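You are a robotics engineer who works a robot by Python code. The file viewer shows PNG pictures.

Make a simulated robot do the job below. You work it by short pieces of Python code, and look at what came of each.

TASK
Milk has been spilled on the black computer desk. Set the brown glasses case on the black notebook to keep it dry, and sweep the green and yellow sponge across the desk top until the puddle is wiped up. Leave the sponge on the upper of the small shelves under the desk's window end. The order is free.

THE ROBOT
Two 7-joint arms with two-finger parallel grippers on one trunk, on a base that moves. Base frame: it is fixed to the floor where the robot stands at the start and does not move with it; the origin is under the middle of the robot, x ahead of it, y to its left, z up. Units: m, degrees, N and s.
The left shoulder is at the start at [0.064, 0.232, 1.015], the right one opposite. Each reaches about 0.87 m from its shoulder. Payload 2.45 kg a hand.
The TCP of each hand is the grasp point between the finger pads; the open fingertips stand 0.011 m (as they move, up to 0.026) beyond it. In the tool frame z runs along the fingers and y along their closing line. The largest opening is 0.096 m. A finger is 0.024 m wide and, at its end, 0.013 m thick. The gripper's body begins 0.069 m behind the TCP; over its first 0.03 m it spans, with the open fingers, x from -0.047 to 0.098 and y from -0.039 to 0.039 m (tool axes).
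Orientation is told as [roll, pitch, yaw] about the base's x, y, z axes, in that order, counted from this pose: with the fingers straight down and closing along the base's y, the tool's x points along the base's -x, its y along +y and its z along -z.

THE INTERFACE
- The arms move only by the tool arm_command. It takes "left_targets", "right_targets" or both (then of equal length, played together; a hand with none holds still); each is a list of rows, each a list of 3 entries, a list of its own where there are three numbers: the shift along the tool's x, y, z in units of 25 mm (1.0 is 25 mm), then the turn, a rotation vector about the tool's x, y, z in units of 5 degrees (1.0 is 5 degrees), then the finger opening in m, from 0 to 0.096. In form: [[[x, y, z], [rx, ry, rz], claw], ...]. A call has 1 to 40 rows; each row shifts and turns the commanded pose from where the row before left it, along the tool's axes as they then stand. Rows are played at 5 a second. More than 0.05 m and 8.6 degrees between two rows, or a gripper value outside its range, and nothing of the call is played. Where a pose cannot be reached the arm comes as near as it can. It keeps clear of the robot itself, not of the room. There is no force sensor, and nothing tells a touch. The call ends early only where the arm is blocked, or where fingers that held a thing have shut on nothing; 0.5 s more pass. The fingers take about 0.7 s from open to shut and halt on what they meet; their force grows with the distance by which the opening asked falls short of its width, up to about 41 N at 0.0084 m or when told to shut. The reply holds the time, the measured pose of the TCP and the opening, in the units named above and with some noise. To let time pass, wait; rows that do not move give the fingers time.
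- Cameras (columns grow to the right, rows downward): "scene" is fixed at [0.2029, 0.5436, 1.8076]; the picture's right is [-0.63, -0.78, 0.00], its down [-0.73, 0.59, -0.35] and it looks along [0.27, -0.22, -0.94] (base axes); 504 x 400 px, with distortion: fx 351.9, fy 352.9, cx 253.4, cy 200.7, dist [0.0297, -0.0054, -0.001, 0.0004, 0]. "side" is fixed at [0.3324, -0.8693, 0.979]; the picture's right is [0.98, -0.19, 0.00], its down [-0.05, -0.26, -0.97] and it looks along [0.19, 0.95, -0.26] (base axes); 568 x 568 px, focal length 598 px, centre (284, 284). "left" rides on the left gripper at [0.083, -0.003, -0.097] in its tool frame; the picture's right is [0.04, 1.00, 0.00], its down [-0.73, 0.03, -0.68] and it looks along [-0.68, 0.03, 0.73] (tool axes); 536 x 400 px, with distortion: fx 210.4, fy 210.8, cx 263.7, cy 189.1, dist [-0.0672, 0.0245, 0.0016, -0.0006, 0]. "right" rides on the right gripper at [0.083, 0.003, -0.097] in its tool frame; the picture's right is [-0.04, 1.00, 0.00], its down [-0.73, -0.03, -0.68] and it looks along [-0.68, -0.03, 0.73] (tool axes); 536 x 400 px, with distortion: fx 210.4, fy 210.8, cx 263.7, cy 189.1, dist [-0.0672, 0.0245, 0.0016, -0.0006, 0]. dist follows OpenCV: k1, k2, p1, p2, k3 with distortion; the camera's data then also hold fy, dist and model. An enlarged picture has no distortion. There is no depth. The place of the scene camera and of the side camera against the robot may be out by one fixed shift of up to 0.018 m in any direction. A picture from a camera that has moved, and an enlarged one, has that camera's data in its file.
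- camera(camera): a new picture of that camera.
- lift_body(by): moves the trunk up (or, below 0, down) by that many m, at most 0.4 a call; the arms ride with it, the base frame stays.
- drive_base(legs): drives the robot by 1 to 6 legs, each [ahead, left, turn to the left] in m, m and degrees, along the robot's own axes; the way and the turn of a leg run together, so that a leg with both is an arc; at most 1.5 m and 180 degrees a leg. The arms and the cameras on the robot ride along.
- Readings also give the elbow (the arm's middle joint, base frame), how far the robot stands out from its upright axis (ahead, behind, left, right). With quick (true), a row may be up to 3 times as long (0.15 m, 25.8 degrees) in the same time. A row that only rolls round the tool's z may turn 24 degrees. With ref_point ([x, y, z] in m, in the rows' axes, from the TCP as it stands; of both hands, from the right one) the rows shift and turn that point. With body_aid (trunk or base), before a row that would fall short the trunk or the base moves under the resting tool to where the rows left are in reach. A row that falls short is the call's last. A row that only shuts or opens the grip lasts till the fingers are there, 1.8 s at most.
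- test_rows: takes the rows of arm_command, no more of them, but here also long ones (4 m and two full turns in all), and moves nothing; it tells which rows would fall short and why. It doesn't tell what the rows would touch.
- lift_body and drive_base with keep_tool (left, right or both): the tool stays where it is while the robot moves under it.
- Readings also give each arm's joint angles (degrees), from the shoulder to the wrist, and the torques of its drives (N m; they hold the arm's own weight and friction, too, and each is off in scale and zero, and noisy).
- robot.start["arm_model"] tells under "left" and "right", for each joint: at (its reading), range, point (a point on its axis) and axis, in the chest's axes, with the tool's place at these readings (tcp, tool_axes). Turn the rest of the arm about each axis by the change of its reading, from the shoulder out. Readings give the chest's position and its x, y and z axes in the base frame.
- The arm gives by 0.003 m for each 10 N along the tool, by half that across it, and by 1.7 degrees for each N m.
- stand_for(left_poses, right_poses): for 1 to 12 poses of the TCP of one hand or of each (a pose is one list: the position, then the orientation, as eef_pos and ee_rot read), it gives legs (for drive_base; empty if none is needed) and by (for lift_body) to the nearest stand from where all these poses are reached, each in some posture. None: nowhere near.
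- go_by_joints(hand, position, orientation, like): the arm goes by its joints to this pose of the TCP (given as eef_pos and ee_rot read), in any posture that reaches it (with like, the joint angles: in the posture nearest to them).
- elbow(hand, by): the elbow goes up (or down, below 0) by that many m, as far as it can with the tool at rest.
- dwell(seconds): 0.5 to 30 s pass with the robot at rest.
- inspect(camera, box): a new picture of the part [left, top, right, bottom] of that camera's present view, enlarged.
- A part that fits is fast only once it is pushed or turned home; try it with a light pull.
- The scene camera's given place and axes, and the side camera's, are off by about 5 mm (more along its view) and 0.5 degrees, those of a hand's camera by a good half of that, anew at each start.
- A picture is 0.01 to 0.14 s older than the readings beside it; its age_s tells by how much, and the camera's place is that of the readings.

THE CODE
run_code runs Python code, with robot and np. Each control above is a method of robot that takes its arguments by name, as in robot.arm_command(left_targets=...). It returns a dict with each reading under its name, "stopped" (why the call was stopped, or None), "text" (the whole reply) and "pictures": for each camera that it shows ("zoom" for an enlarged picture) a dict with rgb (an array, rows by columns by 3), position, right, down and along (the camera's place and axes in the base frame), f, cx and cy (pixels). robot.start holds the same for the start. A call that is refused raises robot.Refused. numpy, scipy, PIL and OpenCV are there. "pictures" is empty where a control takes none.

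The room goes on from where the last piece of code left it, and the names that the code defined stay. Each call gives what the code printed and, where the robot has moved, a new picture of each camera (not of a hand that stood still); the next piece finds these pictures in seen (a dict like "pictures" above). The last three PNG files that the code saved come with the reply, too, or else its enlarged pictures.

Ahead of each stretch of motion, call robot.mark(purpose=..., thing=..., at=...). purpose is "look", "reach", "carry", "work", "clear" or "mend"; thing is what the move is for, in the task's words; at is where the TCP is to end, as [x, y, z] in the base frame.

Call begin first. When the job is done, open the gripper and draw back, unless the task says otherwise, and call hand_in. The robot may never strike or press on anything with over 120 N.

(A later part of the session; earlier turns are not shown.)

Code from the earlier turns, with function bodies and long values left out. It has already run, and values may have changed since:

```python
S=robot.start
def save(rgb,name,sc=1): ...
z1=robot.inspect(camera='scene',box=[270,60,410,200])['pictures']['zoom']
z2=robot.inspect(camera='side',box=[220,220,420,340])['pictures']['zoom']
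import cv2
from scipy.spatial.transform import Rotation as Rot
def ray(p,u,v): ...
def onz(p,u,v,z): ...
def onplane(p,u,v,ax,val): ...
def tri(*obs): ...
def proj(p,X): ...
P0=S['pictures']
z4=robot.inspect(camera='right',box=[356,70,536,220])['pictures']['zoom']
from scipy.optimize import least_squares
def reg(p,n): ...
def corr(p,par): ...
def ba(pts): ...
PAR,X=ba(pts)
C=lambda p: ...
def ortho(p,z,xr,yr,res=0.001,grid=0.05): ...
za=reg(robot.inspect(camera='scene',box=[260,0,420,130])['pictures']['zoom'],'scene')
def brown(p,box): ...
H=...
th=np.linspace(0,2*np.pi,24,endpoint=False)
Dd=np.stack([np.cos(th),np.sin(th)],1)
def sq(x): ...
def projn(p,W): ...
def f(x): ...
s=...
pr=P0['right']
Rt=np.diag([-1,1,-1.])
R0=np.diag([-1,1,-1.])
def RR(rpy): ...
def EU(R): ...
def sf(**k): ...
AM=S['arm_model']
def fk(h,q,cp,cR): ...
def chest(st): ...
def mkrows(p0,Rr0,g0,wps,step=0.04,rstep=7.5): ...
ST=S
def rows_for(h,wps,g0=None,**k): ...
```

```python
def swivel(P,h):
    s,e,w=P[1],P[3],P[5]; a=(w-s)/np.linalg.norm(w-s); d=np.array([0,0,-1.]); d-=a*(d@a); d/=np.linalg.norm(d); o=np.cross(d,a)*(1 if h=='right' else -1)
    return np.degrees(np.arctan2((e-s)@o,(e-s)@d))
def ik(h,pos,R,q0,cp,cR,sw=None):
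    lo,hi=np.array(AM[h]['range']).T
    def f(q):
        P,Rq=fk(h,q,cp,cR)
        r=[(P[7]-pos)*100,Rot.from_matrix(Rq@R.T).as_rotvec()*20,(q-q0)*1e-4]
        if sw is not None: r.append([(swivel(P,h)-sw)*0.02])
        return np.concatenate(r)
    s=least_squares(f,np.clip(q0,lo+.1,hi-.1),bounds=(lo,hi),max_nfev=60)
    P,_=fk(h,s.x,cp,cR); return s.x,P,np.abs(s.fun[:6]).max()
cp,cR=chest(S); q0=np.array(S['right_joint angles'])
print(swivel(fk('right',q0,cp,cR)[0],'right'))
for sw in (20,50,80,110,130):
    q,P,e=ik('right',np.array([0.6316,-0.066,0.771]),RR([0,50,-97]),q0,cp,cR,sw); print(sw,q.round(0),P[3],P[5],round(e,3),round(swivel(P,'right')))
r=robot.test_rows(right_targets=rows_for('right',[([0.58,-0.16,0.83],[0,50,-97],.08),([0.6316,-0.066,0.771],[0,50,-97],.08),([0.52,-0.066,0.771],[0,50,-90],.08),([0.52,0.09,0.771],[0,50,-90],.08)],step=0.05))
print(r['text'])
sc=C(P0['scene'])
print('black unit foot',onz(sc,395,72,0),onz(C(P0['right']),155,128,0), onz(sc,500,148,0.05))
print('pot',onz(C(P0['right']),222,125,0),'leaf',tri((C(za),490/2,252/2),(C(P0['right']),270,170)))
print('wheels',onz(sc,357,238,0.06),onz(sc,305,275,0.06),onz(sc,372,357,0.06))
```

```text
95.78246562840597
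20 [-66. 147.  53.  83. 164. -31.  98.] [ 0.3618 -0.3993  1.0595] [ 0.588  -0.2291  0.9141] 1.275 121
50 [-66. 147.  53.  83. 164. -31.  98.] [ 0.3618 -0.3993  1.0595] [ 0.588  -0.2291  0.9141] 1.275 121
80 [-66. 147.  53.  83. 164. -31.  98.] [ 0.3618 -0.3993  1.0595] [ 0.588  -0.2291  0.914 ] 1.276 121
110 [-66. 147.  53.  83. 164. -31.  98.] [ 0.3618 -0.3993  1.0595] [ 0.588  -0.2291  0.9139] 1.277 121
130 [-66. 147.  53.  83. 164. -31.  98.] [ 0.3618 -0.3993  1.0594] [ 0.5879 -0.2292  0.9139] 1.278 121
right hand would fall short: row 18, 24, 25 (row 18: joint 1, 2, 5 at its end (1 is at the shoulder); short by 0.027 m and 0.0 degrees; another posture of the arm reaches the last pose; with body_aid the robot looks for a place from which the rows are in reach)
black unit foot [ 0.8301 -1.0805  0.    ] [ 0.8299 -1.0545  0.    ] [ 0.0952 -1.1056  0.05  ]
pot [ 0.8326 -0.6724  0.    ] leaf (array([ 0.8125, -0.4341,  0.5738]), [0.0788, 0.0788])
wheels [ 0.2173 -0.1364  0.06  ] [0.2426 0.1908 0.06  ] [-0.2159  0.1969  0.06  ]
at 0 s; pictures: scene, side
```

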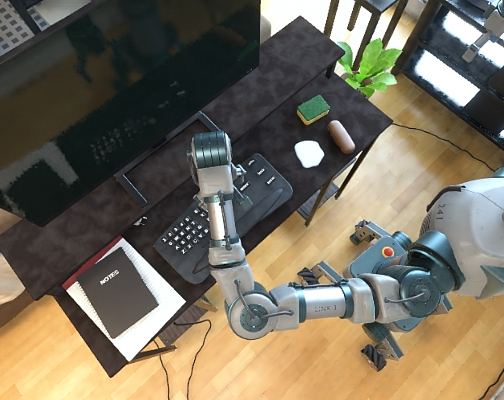

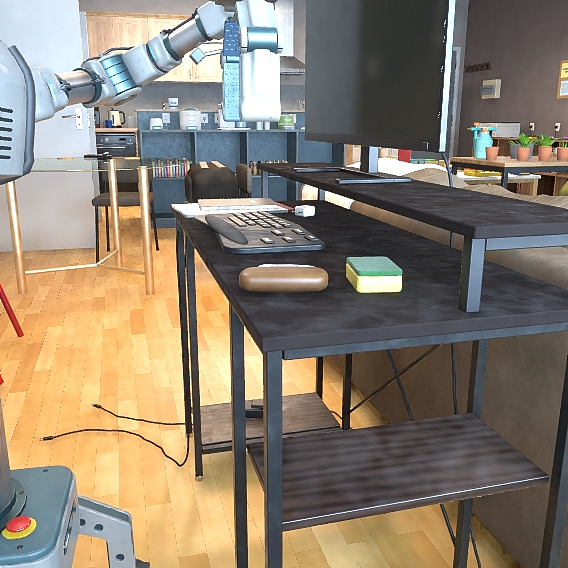

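```python
qb=np.array([30,50,0,70,0,60,-80.])
def show(pos,rpy,cp,cR,sws=(20,45,70,90,110),q=qb):
    print(pos,rpy)
    for sw in sws:
        qq,P,e=ik('right',np.array(pos),RR(rpy),q,cp,cR,sw); print('  ',sw,qq.round(0),P[3].round(3),P[5].round(3),round(e,3),round(swivel(P,'right')))
show([0.58,-0.2,0.86],[0,50,-97],cp,cR)
show([0.6316,-0.066,0.771],[0,50,-97],cp,cR)
show([0.5,0.09,0.771],[0,50,-90],cp,cR)
cp2=cp+[0.0,0,-0.18]
show([0.57,-0.35,0.53],[0,50,-90],cp2,cR)
show([0.57,-0.12,0.491],[0,50,-90],cp2,cR)
show([0.54,-0.11,0.491],[0,50,-176],cp2,cR)
```

```text
[0.58, -0.2, 0.86] [0, 50, -97]
   20 [  56.   23.   -5.   89. -102.  107.  -51.] [ 0.303 -0.366  0.807] [ 0.561 -0.357  0.993] 0.0 20
   45 [ 61.  40. -26.  89. -84.  89. -50.] [ 0.286 -0.441  0.855] [ 0.561 -0.357  0.993] 0.0 45
   70 [ 77.  52. -56.  89. -66.  72. -55.] [ 0.278 -0.489  0.932] [ 0.561 -0.357  0.993] 0.0 70
   90 [ 99.  57. -89.  89. -49.  59. -63.] [ 0.278 -0.502  1.003] [ 0.561 -0.357  0.993] 0.0 90
   110 [ 121.   53. -122.   89.  -27.   51.  -77.] [ 0.284 -0.491  1.075] [ 0.561 -0.357  0.993] 0.0 110
[0.6316, -0.066, 0.771] [0, 50, -97]
   20 [  56.   11.  -17.   75. -113.   91.  -57.] [ 0.321 -0.289  0.794] [ 0.612 -0.223  0.904] 0.0 20
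   45 [ 64.  24. -40.  75. -94.  76. -53.] [ 0.33  -0.353  0.834] [ 0.612 -0.223  0.904] 0.0 45
   70 [ 77.  33. -66.  75. -74.  60. -55.] [ 0.344 -0.394  0.897] [ 0.612 -0.223  0.904] 0.0 70
   90 [ 91.  35. -90.  75. -54.  49. -62.] [ 0.356 -0.405  0.957] [ 0.612 -0.223  0.904] 0.0 90
   110 [ 105.   33. -114.   75.  -29.   40.  -76.] [ 0.368 -0.394  1.016] [ 0.612 -0.223  0.904] 0.0 110
[0.5, 0.09, 0.771] [0, 50, -90]
   20 [  47.    3.  -32.   98. -120.   88.  -39.] [ 0.279 -0.235  0.747] [ 0.5   -0.068  0.904] 0.0 20
   45 [  59.   17.  -51.   98. -106.   70.  -32.] [ 0.32  -0.309  0.798] [ 0.5   -0.068  0.904] 0.0 45
   70 [ 76.  25. -74.  98. -92.  51. -28.] [ 0.357 -0.351  0.879] [ 0.5   -0.068  0.904] 0.0 70
   90 [ 92.  26. -95.  98. -77.  35. -31.] [ 0.379 -0.358  0.955] [ 0.5   -0.068  0.904] 0.0 90
   110 [ 107.   23. -115.   98.  -52.   21.  -45.] [ 0.391 -0.339  1.031] [ 0.5   -0.068  0.904] 0.0 110
[0.57, -0.35, 0.53] [0, 50, -90]
   20 [  51.   29.    5.   60. -109.  112.  -91.] [ 0.274 -0.401  0.62 ] [ 0.57  -0.508  0.663] 0.0 20
   45 [ 52.  41. -18.  60. -87.  99. -90.] [ 0.257 -0.45   0.651] [ 0.57  -0.508  0.663] 0.0 45
   70 [ 62.  51. -47.  60. -65.  87. -93.] [ 0.255 -0.485  0.7  ] [ 0.57  -0.508  0.663] 0.0 70
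   90 [ 76.  56. -76.  60. -47.  78. -99.] [ 0.263 -0.499  0.745] [ 0.57  -0.508  0.663] 0.0 90
   110 [  93.   55. -107.   60.  -28.   72. -107.] [ 0.279 -0.498  0.79 ] [ 0.57  -0.508  0.663] 0.0 110
[0.57, -0.12, 0.491] [0, 50, -90]
   20 [  43.   15.  -12.   78. -111.   94.  -72.] [ 0.26  -0.314  0.564] [ 0.57  -0.278  0.624] 0.0 20
   45 [ 49.  29. -34.  78. -93.  78. -69.] [ 0.27  -0.382  0.603] [ 0.57  -0.278  0.624] 0.0 45
   70 [ 62.  39. -61.  78. -73.  62. -71.] [ 0.292 -0.427  0.665] [ 0.57  -0.278  0.624] 0.0 70
   90 [ 78.  42. -87.  78. -54.  50. -78.] [ 0.315 -0.44   0.724] [ 0.57  -0.278  0.624] 0.0 90
   110 [  94.   40. -114.   78.  -29.   42.  -92.] [ 0.34  -0.431  0.782] [ 0.57  -0.278  0.624] 0.0 110
[0.54, -0.11, 0.491] [0, 50, -176]
   20 [  22.   14.  -32.  117.   -8.  -74. -148.] [ 0.146 -0.3    0.508] [ 0.382 -0.121  0.624] 0.0 20
   45 [  36.   29.  -51.  117.   -2.  -76. -125.] [ 0.208 -0.38   0.56 ] [ 0.382 -0.121  0.624] 0.0 45
   70 [  59.   38.  -78.  117.    4.  -76. -103.] [ 0.277 -0.421  0.641] [ 0.382 -0.121  0.624] 0.0 70
   90 [  79.   38. -103.  117.    9.  -74.  -84.] [ 0.328 -0.42   0.718] [ 0.382 -0.121  0.624] 0.0 90
   110 [  98.   31. -125.  117.   13.  -70.  -66.] [ 0.368 -0.389  0.795] [ 0.382 -0.121  0.624] 0.0 110
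at 0 s; pictures: none, as the robot has not moved
```

```python
def brief(r,hs=('left','right')):
    print('stopped',r['stopped'],'t',r['clock'])
    for h in hs: print(h,r[h+'_eef_pos'],r[h+'_ee_rot'],r[h+'_grip_width'],r[h+'_joint angles'],'el',r[h+'_elbow'],'tq',r[h+'_joint torques'])
    print(r['chest position'],r['chest axes'][0],r['trunk travel left (down, up)'])
def go(h,wps,g0=None,**k):
    global ST
    rows=rows_for(h,wps,g0,**k)
    ST=robot.arm_command(**{h+'_targets':rows}); print(len(rows),'rows'); brief(ST,(h,)); return ST
robot.mark(purpose='reach',thing='brown glasses case',at=[0.4895,-0.0655,0.773])
r=go('left',[([0.48,0.04,0.90],[0,-21,-9],0.08,0.045),([0.476,-0.045,0.868],[0,-25,-11.5],0.078,0.04),([0.478,-0.063,0.842],[0,-25,-11.5],0.078,0.02)],g0=0.096)
```

```text
14 rows
stopped None t 4.0
left [0.4755, -0.0621, 0.8448] [0.3, -24.9, -11.8] 0.0789 [107.1, 12.1, -91.4, 110.9, 69.3, -87.0, 88.1] el [0.4046, 0.2803, 1.0471] tq [17.82, 0.83, 8.74, -0.07, -0.46, 0.01, -0.15]
[0.0476, -0.002, 1.018] [0.9769, 0.0005, -0.2138] [-0.186, 0.381]
at 4 s; pictures: scene, left, side
```

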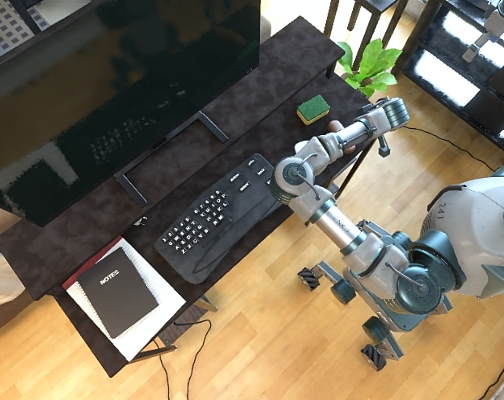

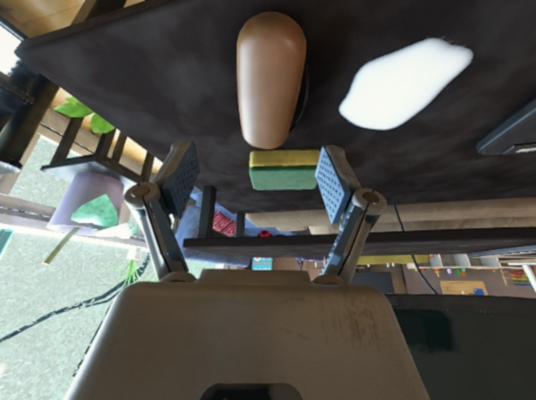

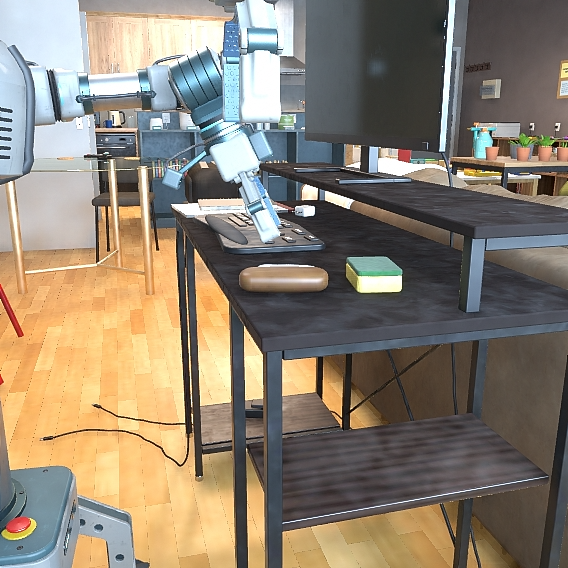

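```python
L1=reg(seen['left'],'left')
zd=reg(robot.inspect(camera='left',box=[170,0,380,160])['pictures']['zoom'],'left')
ze=reg(robot.inspect(camera='left',box=[235,135,335,210])['pictures']['zoom'],'left')
zf=reg(robot.inspect(camera='side',box=[190,150,350,310])['pictures']['zoom'],'side')
for k in 'ABCD': print(k,proj(C(ze),X[k]))
print('corner',proj(C(L1),X['corner']))
im=zd['rgb'].copy(); hull=cv2.convexHull(projn(C(zd),sq(s.x)).astype(np.int32)); cv2.polylines(im,[hull],True,(0,255,0),1); save(im,'zd.png',1.6)
save(ze['rgb'],'ze.png')
im=zf['rgb'].copy(); Rl=RR(ST['left_ee_rot']); pl=np.array(ST['left_eef_pos'])
for t in ([0,0,0],[.012,-.052,.018],[-.012,-.052,.018],[.012,.039,.018],[-.012,.039,.018]):
    cv2.circle(im,tuple(proj(C(zf),pl+Rl@t).round().astype(int).tolist()),2,(255,0,0),-1)
save(im,'zf.png',1.5)
```

```text
A [411.5333 286.573 ]
B [ 91.5176 292.6069]
C [ 59.1034 188.2787]
D [456.6917 178.1586]
corner [ 7.8885 52.7882]
at 4 s; pictures: zd.png, ze.png, zf.png
```

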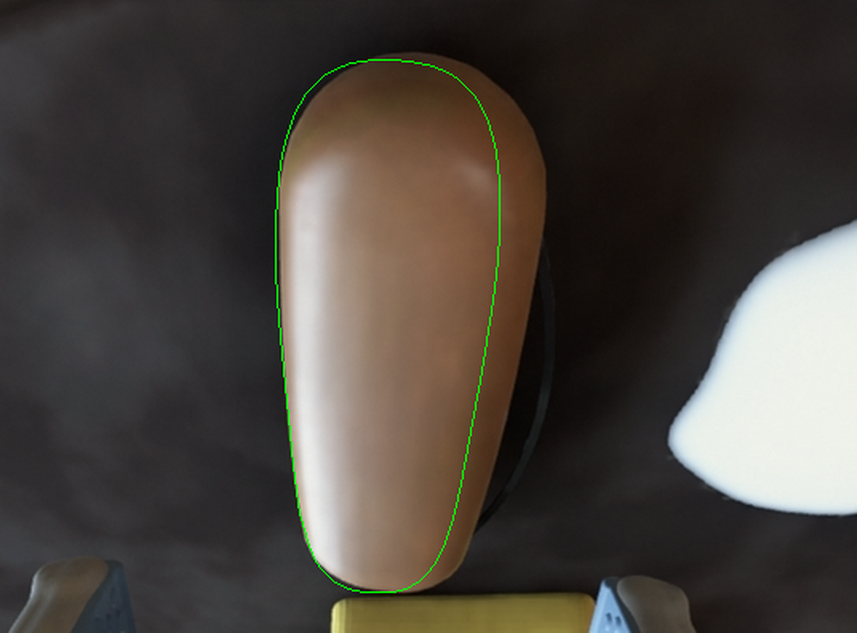

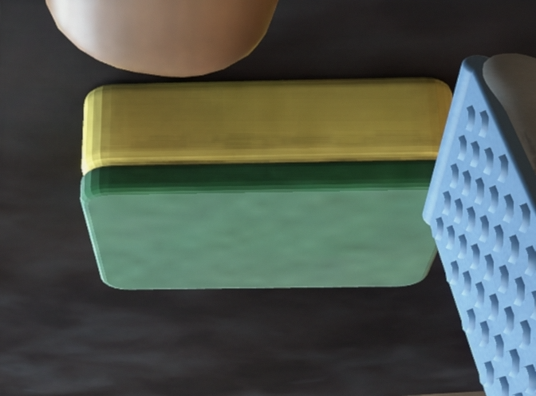

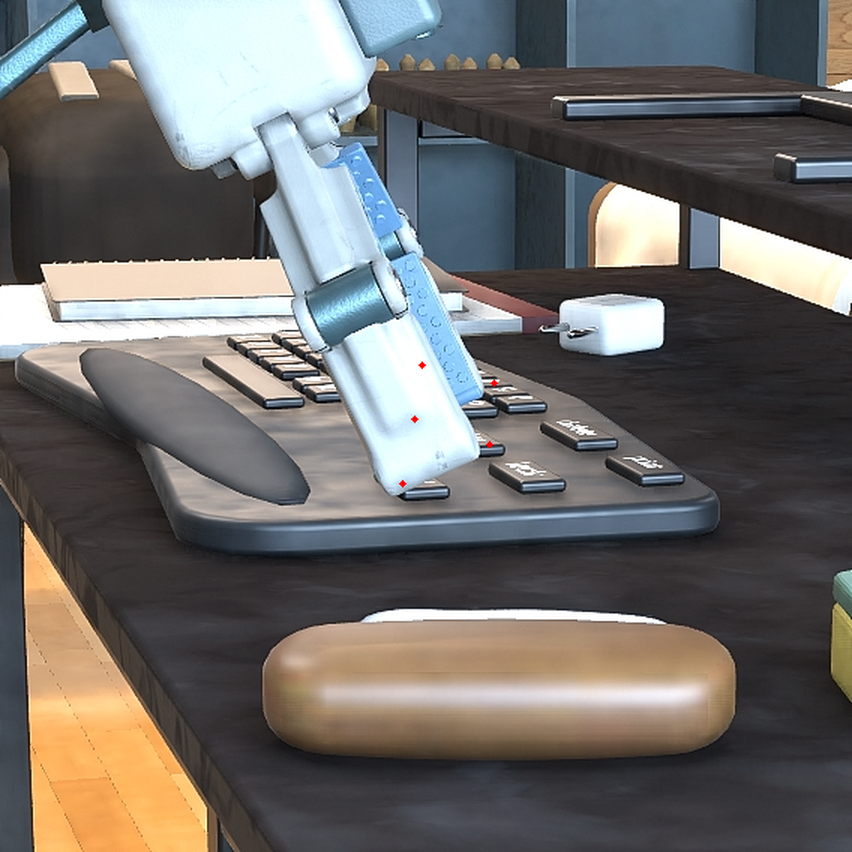

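```python
robot.mark(purpose='reach',thing='brown glasses case',at=[0.4915,-0.060,0.7755])
r=go('left',[([0.488,-0.060,0.80],[0,-25,-11.5],0.086,0.024),([0.4915,-0.060,0.7755],[0,-25,-11.5],0.086,0.013)],g0=0.086)
zf=reg(robot.inspect(camera='side',box=[220,200,340,320])['pictures']['zoom'],'side')
```

```text
4 rows
stopped None t 5.2
left [0.4939, -0.0608, 0.7753] [0.3, -25.2, -11.6] 0.086 [101.5, 12.2, -98.0, 107.9, 61.2, -80.9, 88.2] el [0.4085, 0.273, 1.0079] tq [18.78, 1.08, 8.36, 0.77, -0.44, 0.14, -0.05]
[0.0479, -0.0022, 1.0182] [0.9769, 0.0006, -0.2138] [-0.186, 0.381]
at 5 s; pictures: scene, left, side, 038_zoom.png
```

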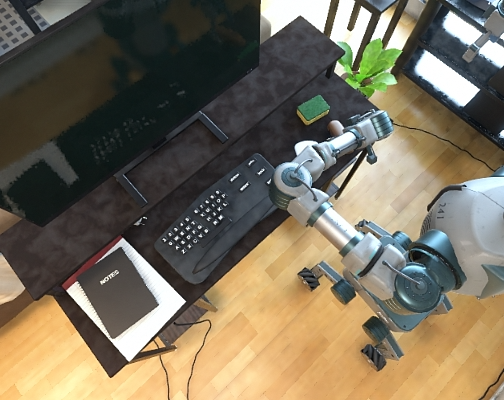

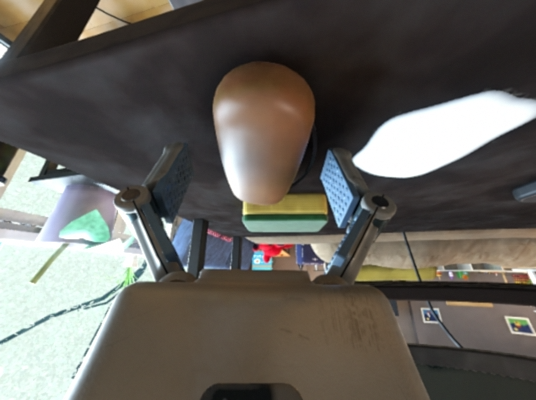

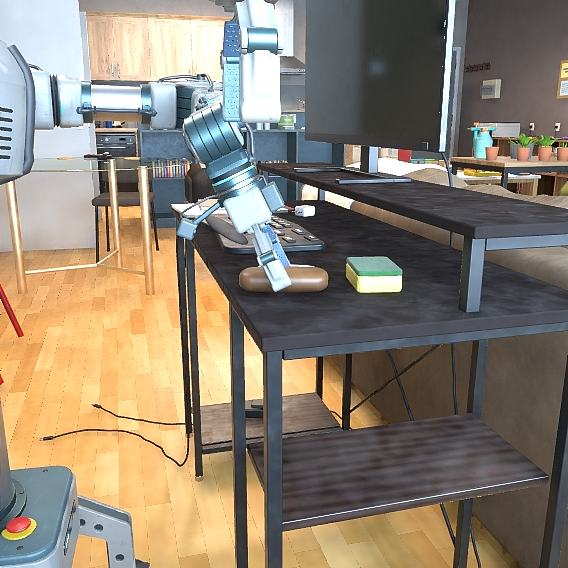

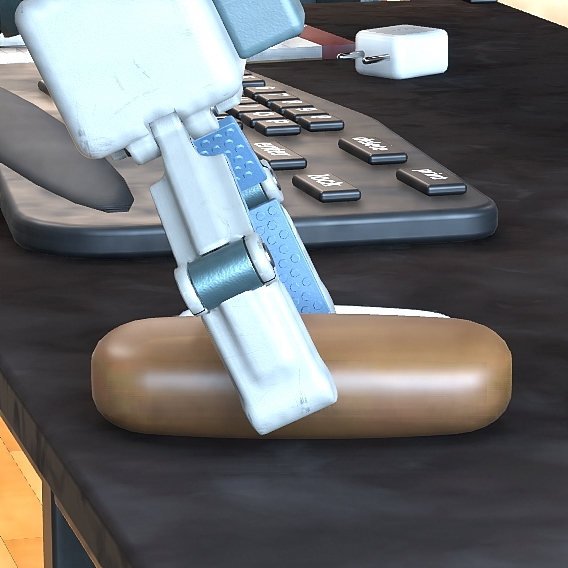

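```python
print(onplane(C(zf),263,434,1,-0.115))
ST=robot.arm_command(left_targets=[[[0,0,0],[0,0,0],0.04]]); brief(ST,('left',))
zf=reg(robot.inspect(camera='side',box=[220,200,340,320])['pictures']['zoom'],'side')
g=np.array(ST['left_eef_pos'])
WP=[([g[0],g[1]+0.003,g[2]+0.015],[0,-25,-11.5],0.04),([g[0],g[1]+0.018,g[2]+0.045],[0,-25,-11.5],0.04),([0.495,0.02,0.85],[0,-25,-10],0.04),([0.52,0.70,0.85],[0,-25,10],0.04,0.046),([0.523,0.76,0.835],[0,-25,12],0.04,0.032),([0.524,0.778,0.818],[0,-25,12],0.04,0.02)]
print(robot.test_rows(left_targets=rows_for('left',WP+[([0.524,0.778,0.792],[0,-25,12],0.04)]))['text'])
```

```text
[ 0.475 -0.115  0.753]
stopped None t 6.2
left [0.4946, -0.0611, 0.776] [-0.2, -24.9, -11.5] 0.0485 [101.4, 12.2, -97.7, 107.6, 61.7, -80.7, 87.9] el [0.4085, 0.273, 1.0079] tq [18.57, 0.27, 8.3, 0.59, -0.21, 0.1, -0.05]
[0.0474, -0.0021, 1.0183] [0.977, 0.0006, -0.2132] [-0.186, 0.381]
every row is in reach
at 6 s; pictures: scene, left, side, 041_zoom.png
```

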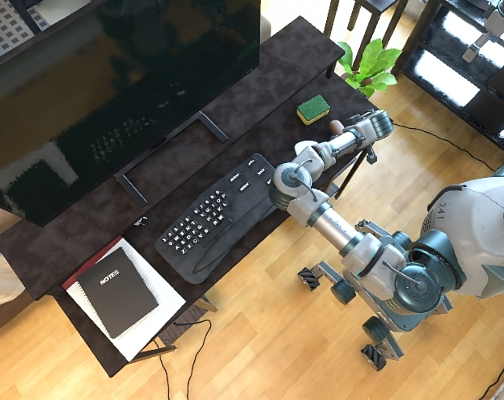

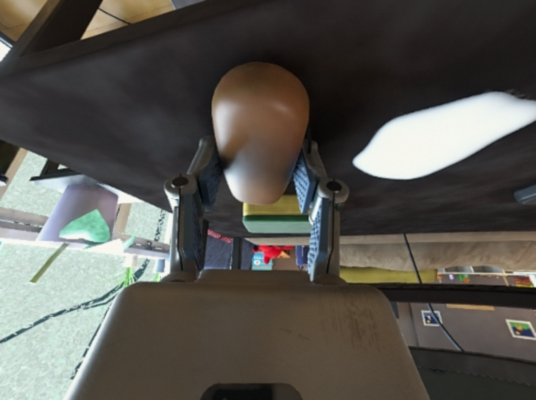

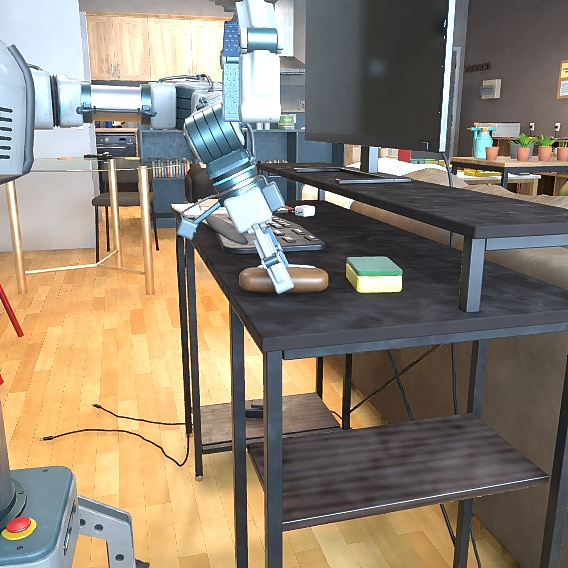

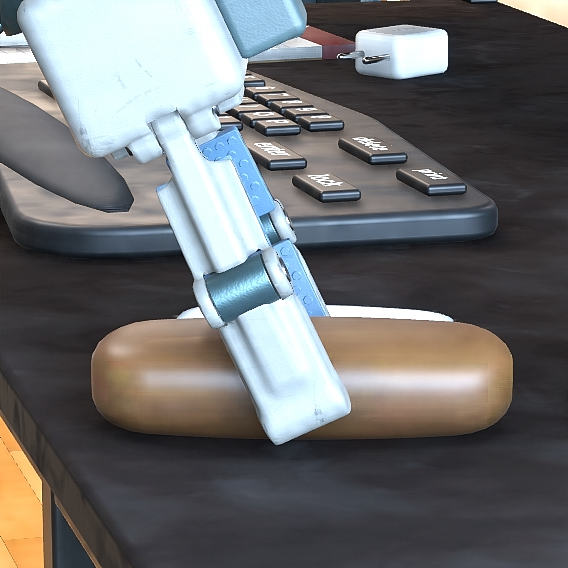

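```python
robot.mark(purpose='carry',thing='brown glasses case',at=[0.522,0.778,0.795])
WP=[([g[0],g[1]+0.002,g[2]+0.015],[0,-25,-11.5],0.04),([g[0],g[1]+0.018,g[2]+0.045],[0,-25,-11.5],0.04),([0.495,0.02,0.845],[0,-25,-10],0.04),([0.513,0.70,0.845],[0,-25,10],0.04,0.046),([0.52,0.76,0.832],[0,-25,12],0.04,0.032),([0.522,0.778,0.816],[0,-25,12],0.04,0.02)]
r=go('left',WP)
zf=reg(robot.inspect(camera='side',box=[175,150,275,250])['pictures']['zoom'],'side')
zg=reg(robot.inspect(camera='scene',box=[40,220,220,390])['pictures']['zoom'],'scene')
```

```text
23 rows
stopped None t 11.9
left [0.518, 0.7789, 0.8143] [-0.1, -25.1, 12.4] 0.0485 [101.7, 74.7, -92.3, 40.5, 102.1, -64.9, -24.3] el [0.184, 0.5548, 1.0148] tq [13.65, 0.58, 6.49, -0.06, 0.44, 0.45, -0.11]
[0.0484, 0.0009, 1.0203] [0.9772, -0.0003, -0.2125] [-0.186, 0.381]
at 12 s; pictures: scene, left, side, 045_zoom.png, 046_zoom.png
```

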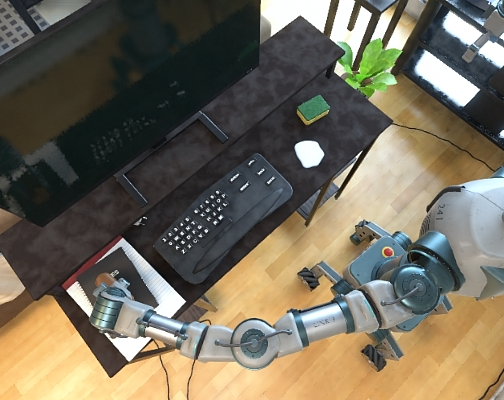

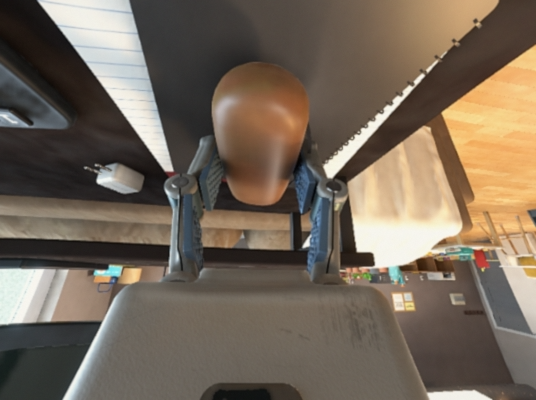

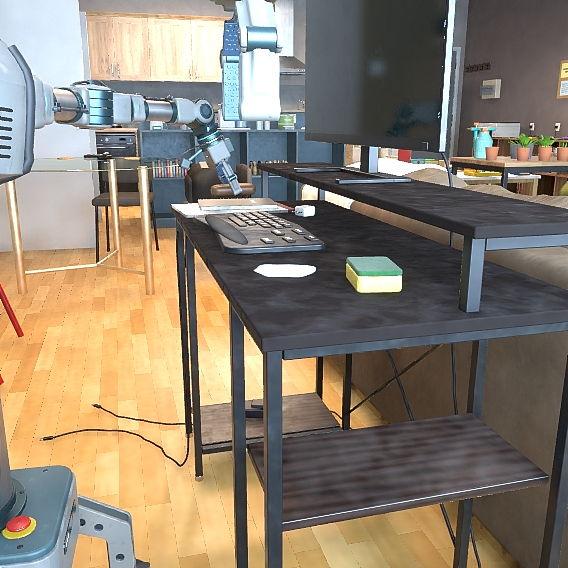

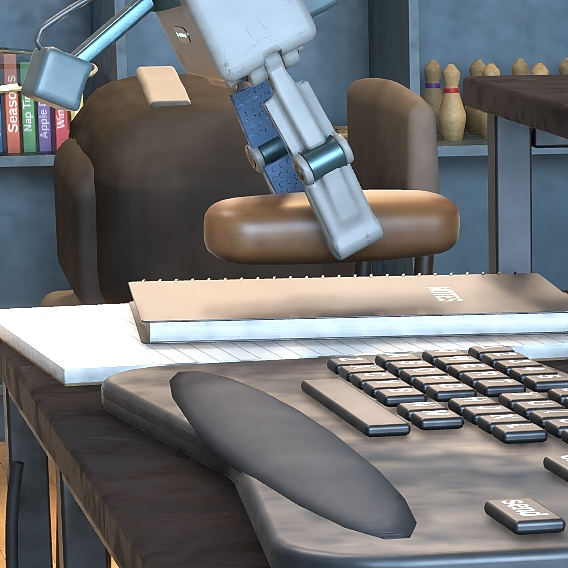

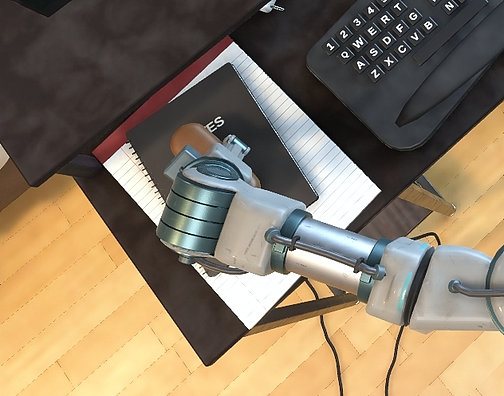

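```python
robot.mark(purpose='carry',thing='brown glasses case',at=[0.521,0.779,0.794])
r=go('left',[([0.5205,0.779,0.801],[0,-25,12.3],0.04),([0.521,0.779,0.794],[0,-25,12.3],0.04,0.004)])
zf=reg(robot.inspect(camera='side',box=[175,150,275,250])['pictures']['zoom'],'side')
```

```text
3 rows
stopped None t 12.7
left [0.5203, 0.7773, 0.7967] [0.0, -25.2, 12.4] 0.0485 [98.3, 73.5, -91.7, 38.6, 104.3, -62.7, -25.7] el [0.1874, 0.5534, 1.0092] tq [10.22, 2.01, 4.23, 0.33, 0.17, 0.24, -0.02]
[0.0468, 0.0003, 1.0184] [0.9773, 0.0, -0.2116] [-0.186, 0.381]
at 13 s; pictures: scene, left, side, 049_zoom.png
```

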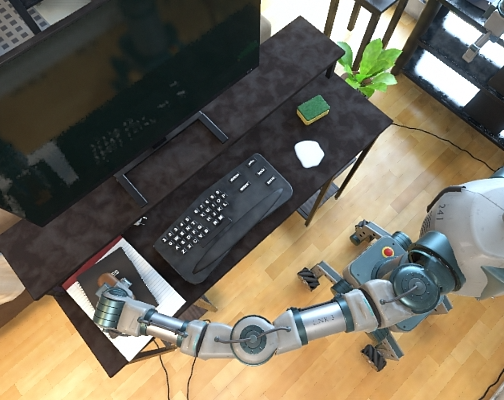

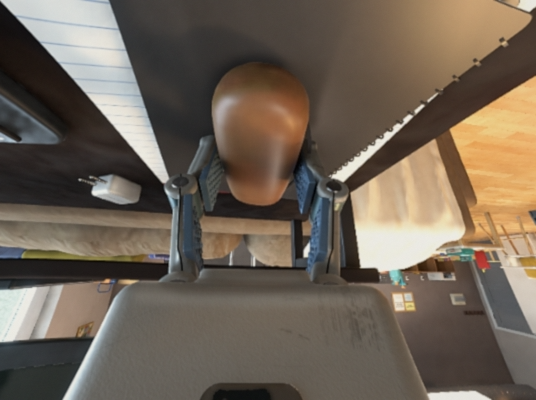

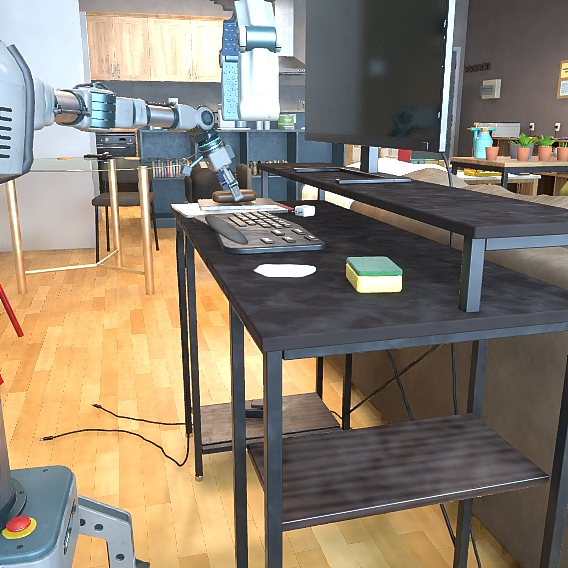

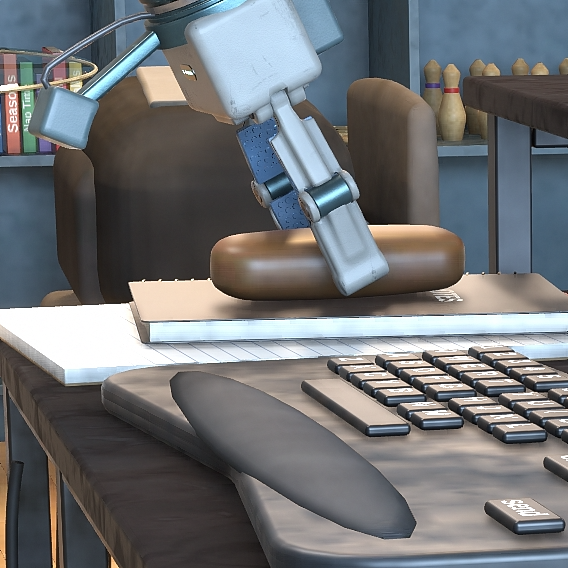

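```python
robot.mark(purpose='clear',thing='brown glasses case',at=[0.42,0.65,0.96])
g=np.array(ST['left_eef_pos'])
rows=[[[0,0,0],[0,0,0],0.086]]+rows_for('left',[(g+[-0.006,-0.001,0.02],[0,-25,12.3],0.086),(g+[-0.022,-0.006,0.058],[0,-25,12.3],0.086,0.045),([0.475,0.75,0.89],[0,-25,12.3],0.086,0.049),([0.42,0.65,0.96],[0,-25,12.3],0.086)])
ST=robot.arm_command(left_targets=rows); brief(ST)
zg=reg(robot.inspect(camera='scene',box=[40,220,220,390])['pictures']['zoom'],'scene')
```

```text
stopped None t 15.6
left [0.4207, 0.6517, 0.9563] [-0.1, -25.0, 12.2] 0.086 [119.1, 97.7, -82.0, 93.0, 86.0, -89.8, 6.4] el [0.0453, 0.5752, 1.0153] tq [6.71, -5.41, 8.55, 0.8, 0.18, 0.47, -0.07]
right [0.4008, -0.4293, 0.9908] [0.1, 0.1, 0.0] 0.0959 [4.1, 109.8, 26.0, 109.9, 114.6, -98.5, 27.7] el [0.1109, -0.5502, 1.1391] tq [9.89, 14.46, 8.8, -1.88, -0.04, 0.0, -0.02]
[0.0475, -0.0004, 1.0186] [0.9768, -0.0001, -0.2142] [-0.186, 0.381]
at 16 s; pictures: scene, left, side, 052_zoom.png
```

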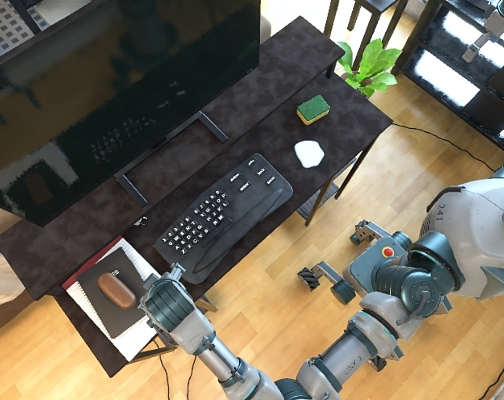

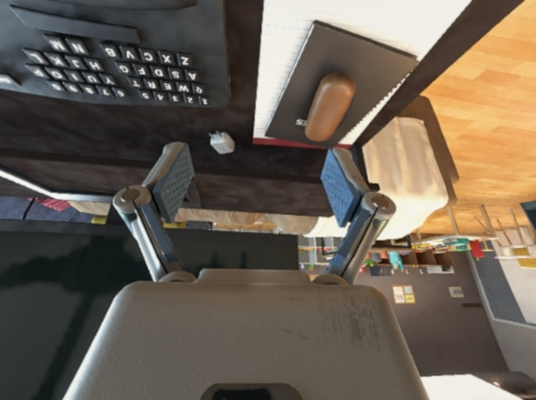

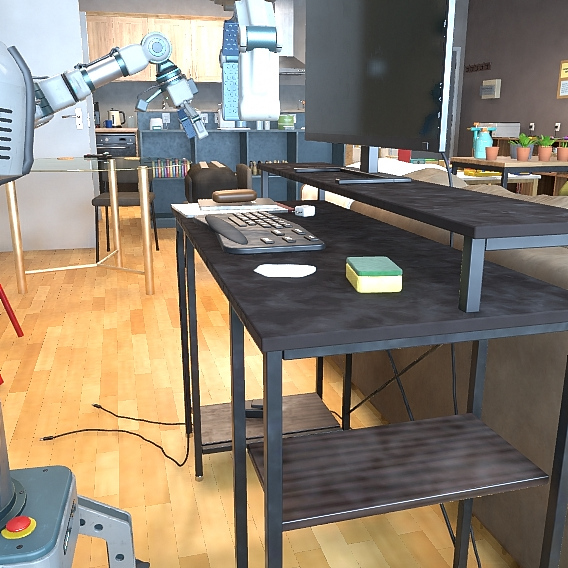

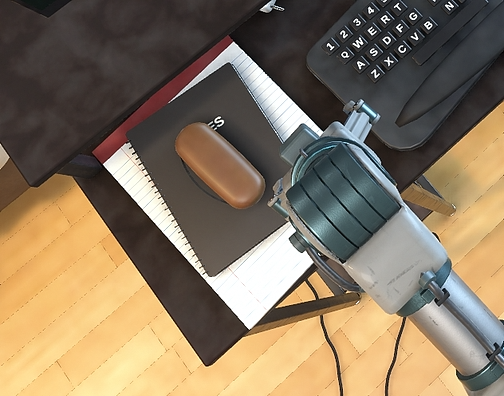

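```python
cp,cR=chest(ST); q0=np.array(ST['right_joint angles'])
for sw in (70,85):
    q1,P,e=ik('right',np.array([0.565,-0.19,0.85]),RR([0,50,-97]),qb,cp,cR,sw); print(q1.round(0))
    for t in np.linspace(0,1,11):
        P,R=fk('right',q0+(q1-q0)*t,cp,cR); print(round(t,1),P[3].round(2),P[5].round(2),P[7].round(2),R[:,2].round(2))
print(robot.go_by_joints.__doc__)
```

```text
[ 73.  53. -54.  93. -68.  70. -53.]
0.0 [ 0.11 -0.55  1.14] [ 0.4  -0.43  1.2 ] [ 0.4  -0.43  0.99] [ 0.  0. -1.]
0.1 [ 0.09 -0.56  1.11] [ 0.39 -0.47  1.18] [ 0.47 -0.49  0.99] [ 0.38 -0.08 -0.92]
0.2 [ 0.09 -0.57  1.07] [ 0.39 -0.5   1.15] [ 0.53 -0.54  1.  ] [ 0.68 -0.17 -0.71]
0.3 [ 0.09 -0.58  1.04] [ 0.39 -0.52  1.12] [ 0.57 -0.57  1.03] [ 0.88 -0.22 -0.42]
0.4 [ 0.1  -0.58  1.01] [ 0.4  -0.53  1.08] [ 0.61 -0.56  1.06] [ 0.98 -0.16 -0.13]
0.5 [ 0.12 -0.57  0.98] [ 0.42 -0.53  1.05] [ 0.63 -0.52  1.08] [0.99 0.02 0.12]
0.6 [ 0.14 -0.56  0.95] [ 0.44 -0.51  1.02] [ 0.63 -0.45  1.07] [0.92 0.3  0.25]
0.7 [ 0.17 -0.55  0.93] [ 0.47 -0.48  1.  ] [ 0.63 -0.36  1.05] [0.77 0.6  0.22]
0.8 [ 0.2  -0.53  0.92] [ 0.5  -0.44  0.99] [ 0.61 -0.27  0.99] [0.54 0.84 0.03]
0.9 [ 0.23 -0.52  0.92] [ 0.52 -0.4   0.98] [ 0.59 -0.21  0.92] [ 0.3   0.91 -0.28]
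1.0 [ 0.27 -0.49  0.92] [ 0.55 -0.35  0.98] [ 0.56 -0.19  0.85] [ 0.09  0.76 -0.64]
[ 90.  57. -79.  93. -55.  60. -59.]
0.0 [ 0.11 -0.55  1.14] [ 0.4  -0.43  1.2 ] [ 0.4  -0.43  0.99] [ 0.  0. -1.]
0.1 [ 0.09 -0.56  1.11] [ 0.39 -0.47  1.18] [ 0.46 -0.49  0.98] [ 0.35 -0.07 -0.93]
0.2 [ 0.08 -0.57  1.08] [ 0.39 -0.51  1.15] [ 0.52 -0.54  0.99] [ 0.63 -0.17 -0.76]
0.3 [ 0.09 -0.58  1.05] [ 0.39 -0.53  1.11] [ 0.56 -0.57  1.  ] [ 0.83 -0.23 -0.52]
0.4 [ 0.1  -0.58  1.02] [ 0.41 -0.53  1.07] [ 0.6  -0.57  1.02] [ 0.95 -0.18 -0.25]
0.5 [ 0.11 -0.57  0.99] [ 0.43 -0.52  1.04] [ 0.63 -0.53  1.04] [ 1.   -0.03 -0.02]
0.6 [ 0.14 -0.57  0.97] [ 0.45 -0.5   1.01] [ 0.65 -0.45  1.04] [0.96 0.24 0.13]
0.7 [ 0.17 -0.55  0.96] [ 0.48 -0.47  0.99] [ 0.65 -0.36  1.02] [0.83 0.54 0.14]
0.8 [ 0.2  -0.54  0.96] [ 0.5  -0.43  0.98] [ 0.63 -0.27  0.98] [ 0.6  0.8 -0. ]
0.9 [ 0.24 -0.52  0.96] [ 0.53 -0.39  0.98] [ 0.6  -0.21  0.92] [ 0.33  0.9  -0.29]
1.0 [ 0.27 -0.51  0.98] [ 0.55 -0.35  0.98] [ 0.57 -0.19  0.85] [ 0.09  0.76 -0.64]
None
at 16 s; pictures: none, as the robot has not moved
```

```python
tgt=[0.575,-0.18,0.84]
q1,P,e=ik('right',np.array(tgt),RR([0,50,-97]),qb,cp,cR,80)
robot.mark(purpose='reach',thing='green and yellow sponge',at=[0.632,-0.066,0.772])
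ST=robot.go_by_joints(hand='right',position=tgt,orientation=[0,50,-97],like=q1.round(1).tolist()); brief(ST)
```

```text
stopped None t 20.7
left [0.4208, 0.6519, 0.958] [-0.2, -25.0, 12.2] 0.086 [118.5, 97.9, -81.5, 93.2, 86.2, -89.8, 6.4] el [0.0469, 0.575, 1.0153] tq [6.47, -5.05, 8.2, 1.02, 0.05, 0.55, -0.07]
right [0.5739, -0.1803, 0.8401] [0.1, 50.0, -97.0] 0.0959 [83.6, 55.0, -70.4, 92.6, -60.7, 62.2, -56.3] el [0.277, -0.4982, 0.9549] tq [18.27, 4.64, 10.54, 2.5, 0.68, -0.52, -0.06]
[0.0469, 0.0021, 1.0179] [0.9771, -0.0003, -0.2129] [-0.186, 0.381]
at 21 s; pictures: scene, right, side
```

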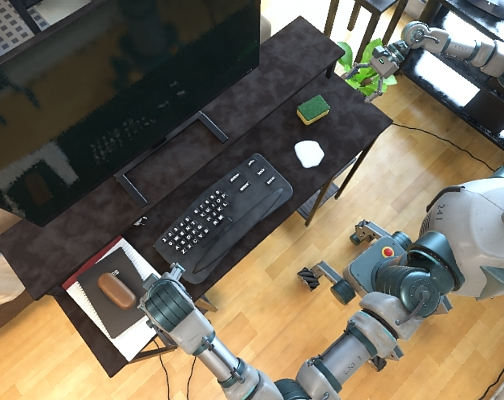

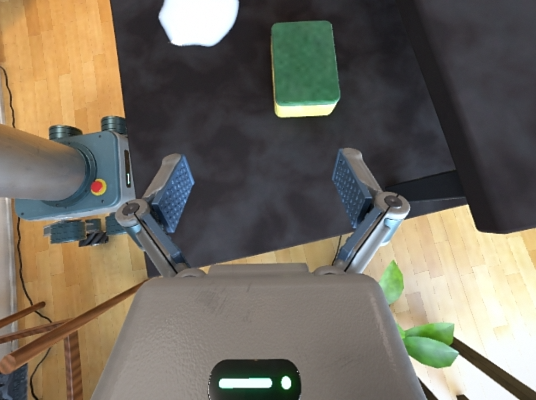

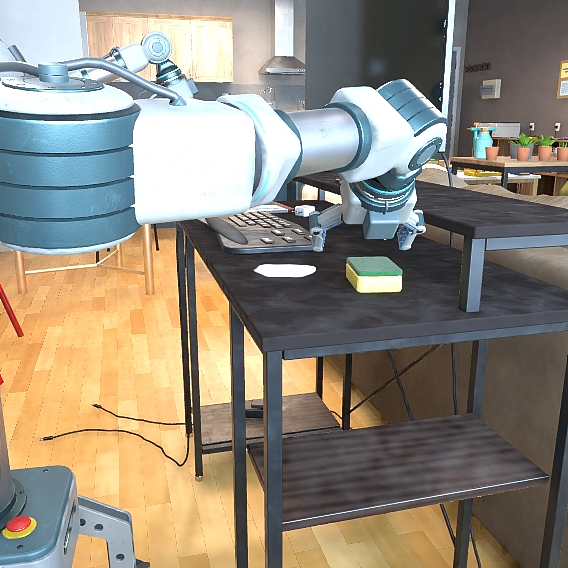

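```python
R1=reg(seen['right'],'right')
zh=reg(robot.inspect(camera='right',box=[215,0,395,135])['pictures']['zoom'],'right')
save(ortho(C(zh),0.775,(0.57,0.70),(-0.14,0.02),0.0002,0.02),'o1.png')
save(ortho(C(R1),0.857,(0.55,0.80),(-0.30,0.02),0.0004,0.02),'o2.png')
zi=reg(robot.inspect(camera='side',box=[280,70,520,310])['pictures']['zoom'],'side'); save(zi['rgb'],'zi.png',1.5)
```

```text
at 21 s; pictures: o1.png, o2.png, zi.png
```

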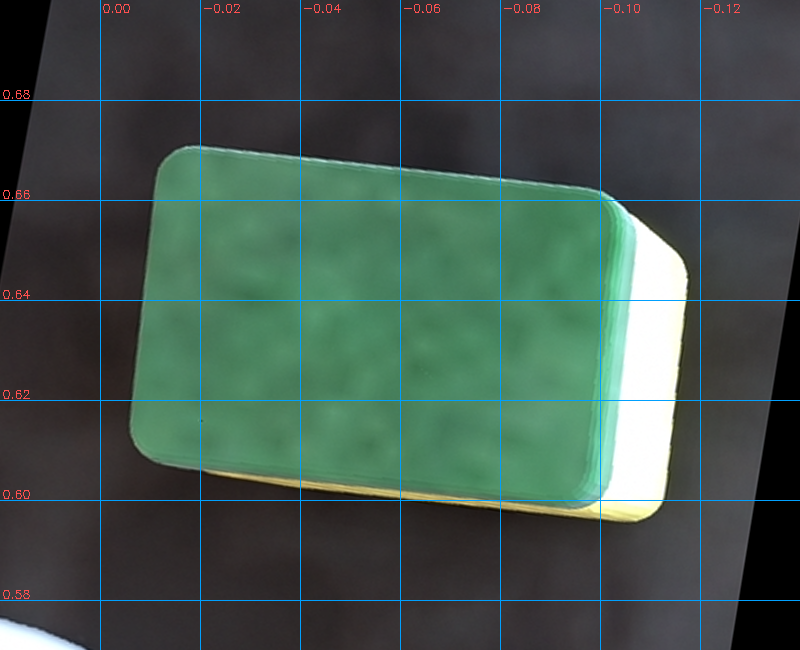

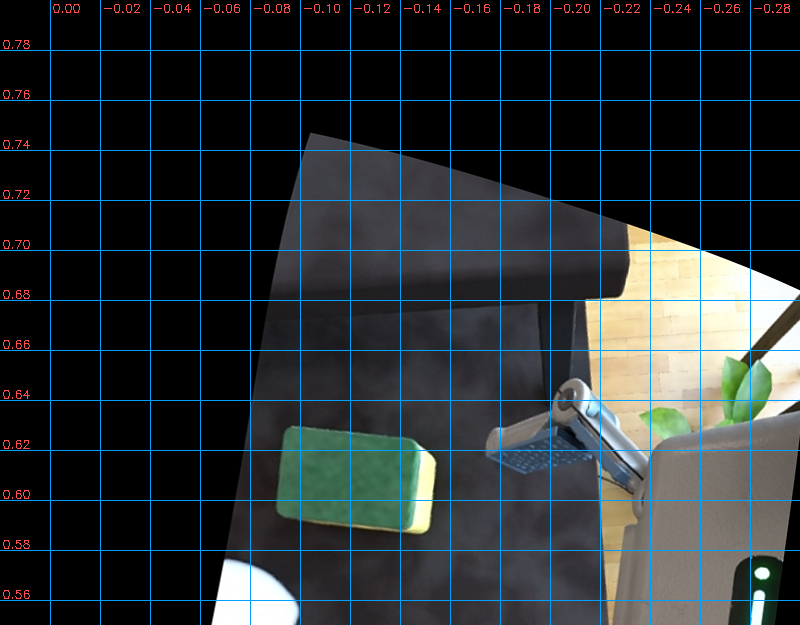

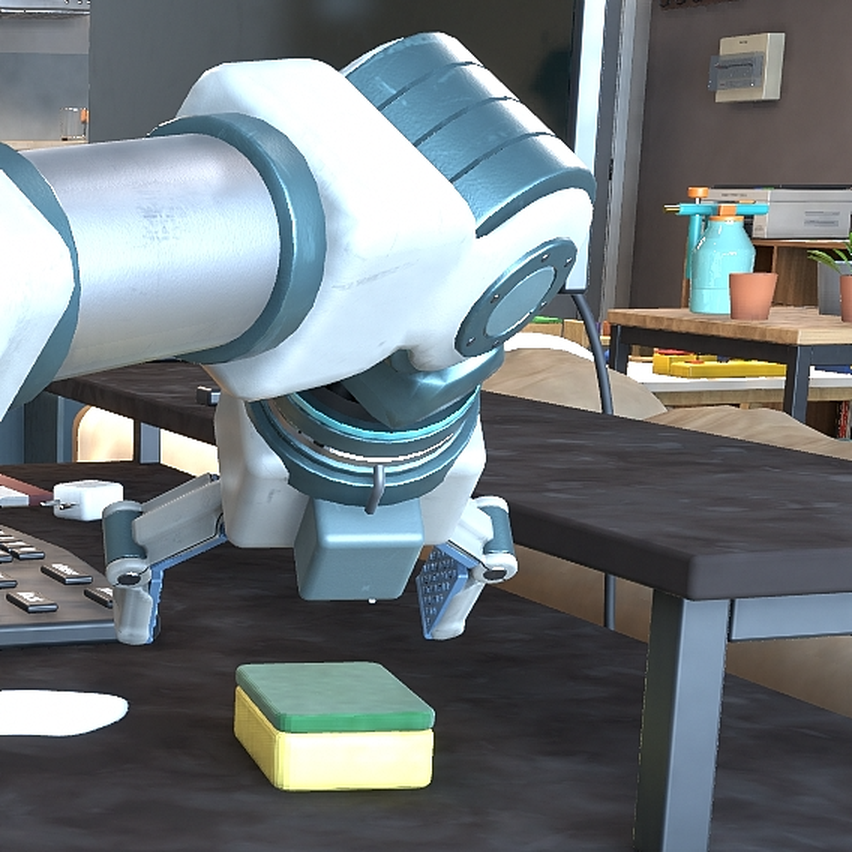

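```python
robot.mark(purpose='reach',thing='green and yellow sponge',at=[0.634,-0.061,0.7725])
O=[0,50,-96]
r=go('right',[([0.602,-0.158,0.80],O,0.088,0.03),([0.623,-0.14,0.784],O,0.088),([0.628,-0.115,0.778],O,0.088),([0.6325,-0.075,0.774],O,0.088,0.022),([0.634,-0.061,0.7725],O,0.088)],g0=0.092)
zi=reg(robot.inspect(camera='side',box=[310,170,470,330])['pictures']['zoom'],'side')
```

```text
7 rows
stopped None t 22.5
right [0.6352, -0.061, 0.7726] [-0.2, 49.8, -96.0] 0.0879 [82.9, 33.7, -75.5, 74.8, -66.0, 56.4, -57.9] el [0.3537, -0.3962, 0.9183] tq [21.9, 3.31, 10.03, 3.44, 0.58, -0.58, -0.04]
[0.0497, 0.0025, 1.0178] [0.9767, -0.0006, -0.2146] [-0.186, 0.381]
at 23 s; pictures: scene, right, side, 059_zoom.png
```

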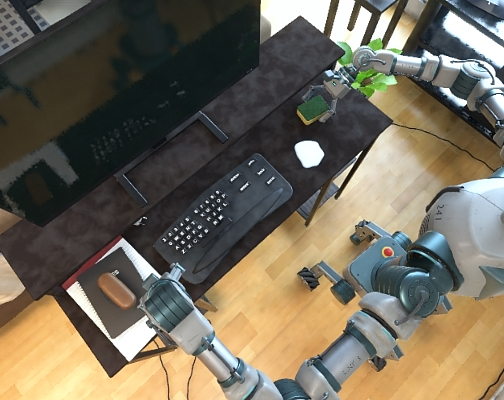

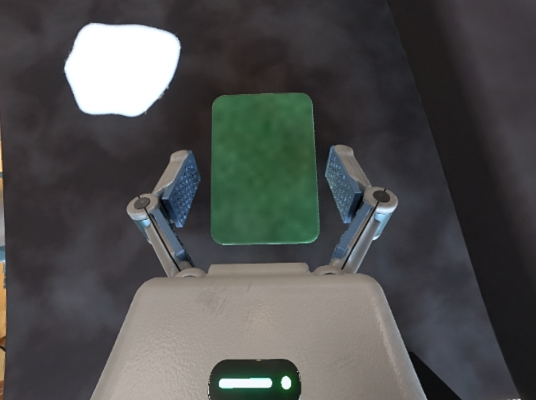

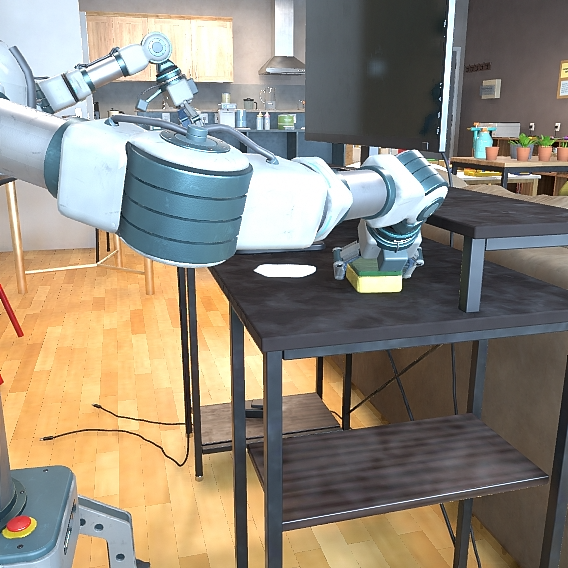

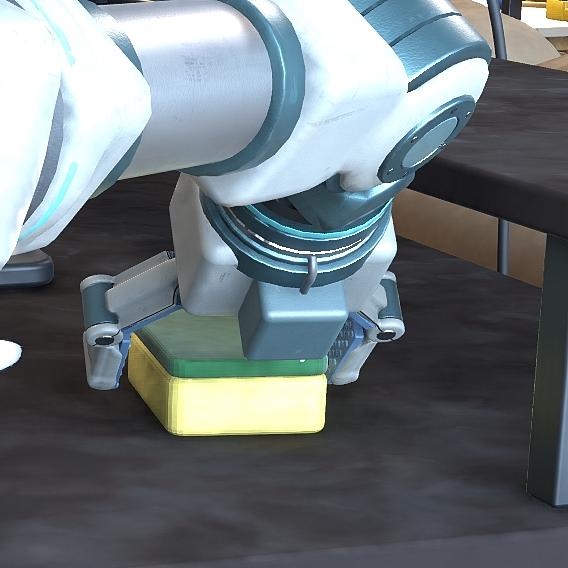

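```python
ST=robot.arm_command(right_targets=[[[0,0,0],[0,0,0],0.05]]); brief(ST,('right',))
R2=reg(ST['pictures']['right'],'right')
save(ortho(C(R2),0.743,(0.42,0.72),(-0.14,0.16),0.0004,0.02),'o1.png')
zi=reg(robot.inspect(camera='side',box=[310,170,470,330])['pictures']['zoom'],'side'); save(zi['rgb'],'zi.png')
```

```text
stopped None t 23.3
right [0.6338, -0.0598, 0.7746] [-0.2, 49.8, -96.0] 0.0514 [83.0, 33.7, -75.5, 75.0, -66.0, 56.4, -57.7] el [0.354, -0.3966, 0.9225] tq [20.43, 1.9, 8.57, 2.85, 0.39, -0.27, -0.05]
[0.0493, 0.0023, 1.0179] [0.9768, -0.0005, -0.2142] [-0.186, 0.381]
Traceback (most recent call last):
  File "code23", line 3, in <module>
    R2=reg(ST['pictures']['right'],'right')
           ~~~~~~~~~~~~~~^^^^^^^^^
KeyError: 'right'
at 23 s; pictures: scene, right, side
```

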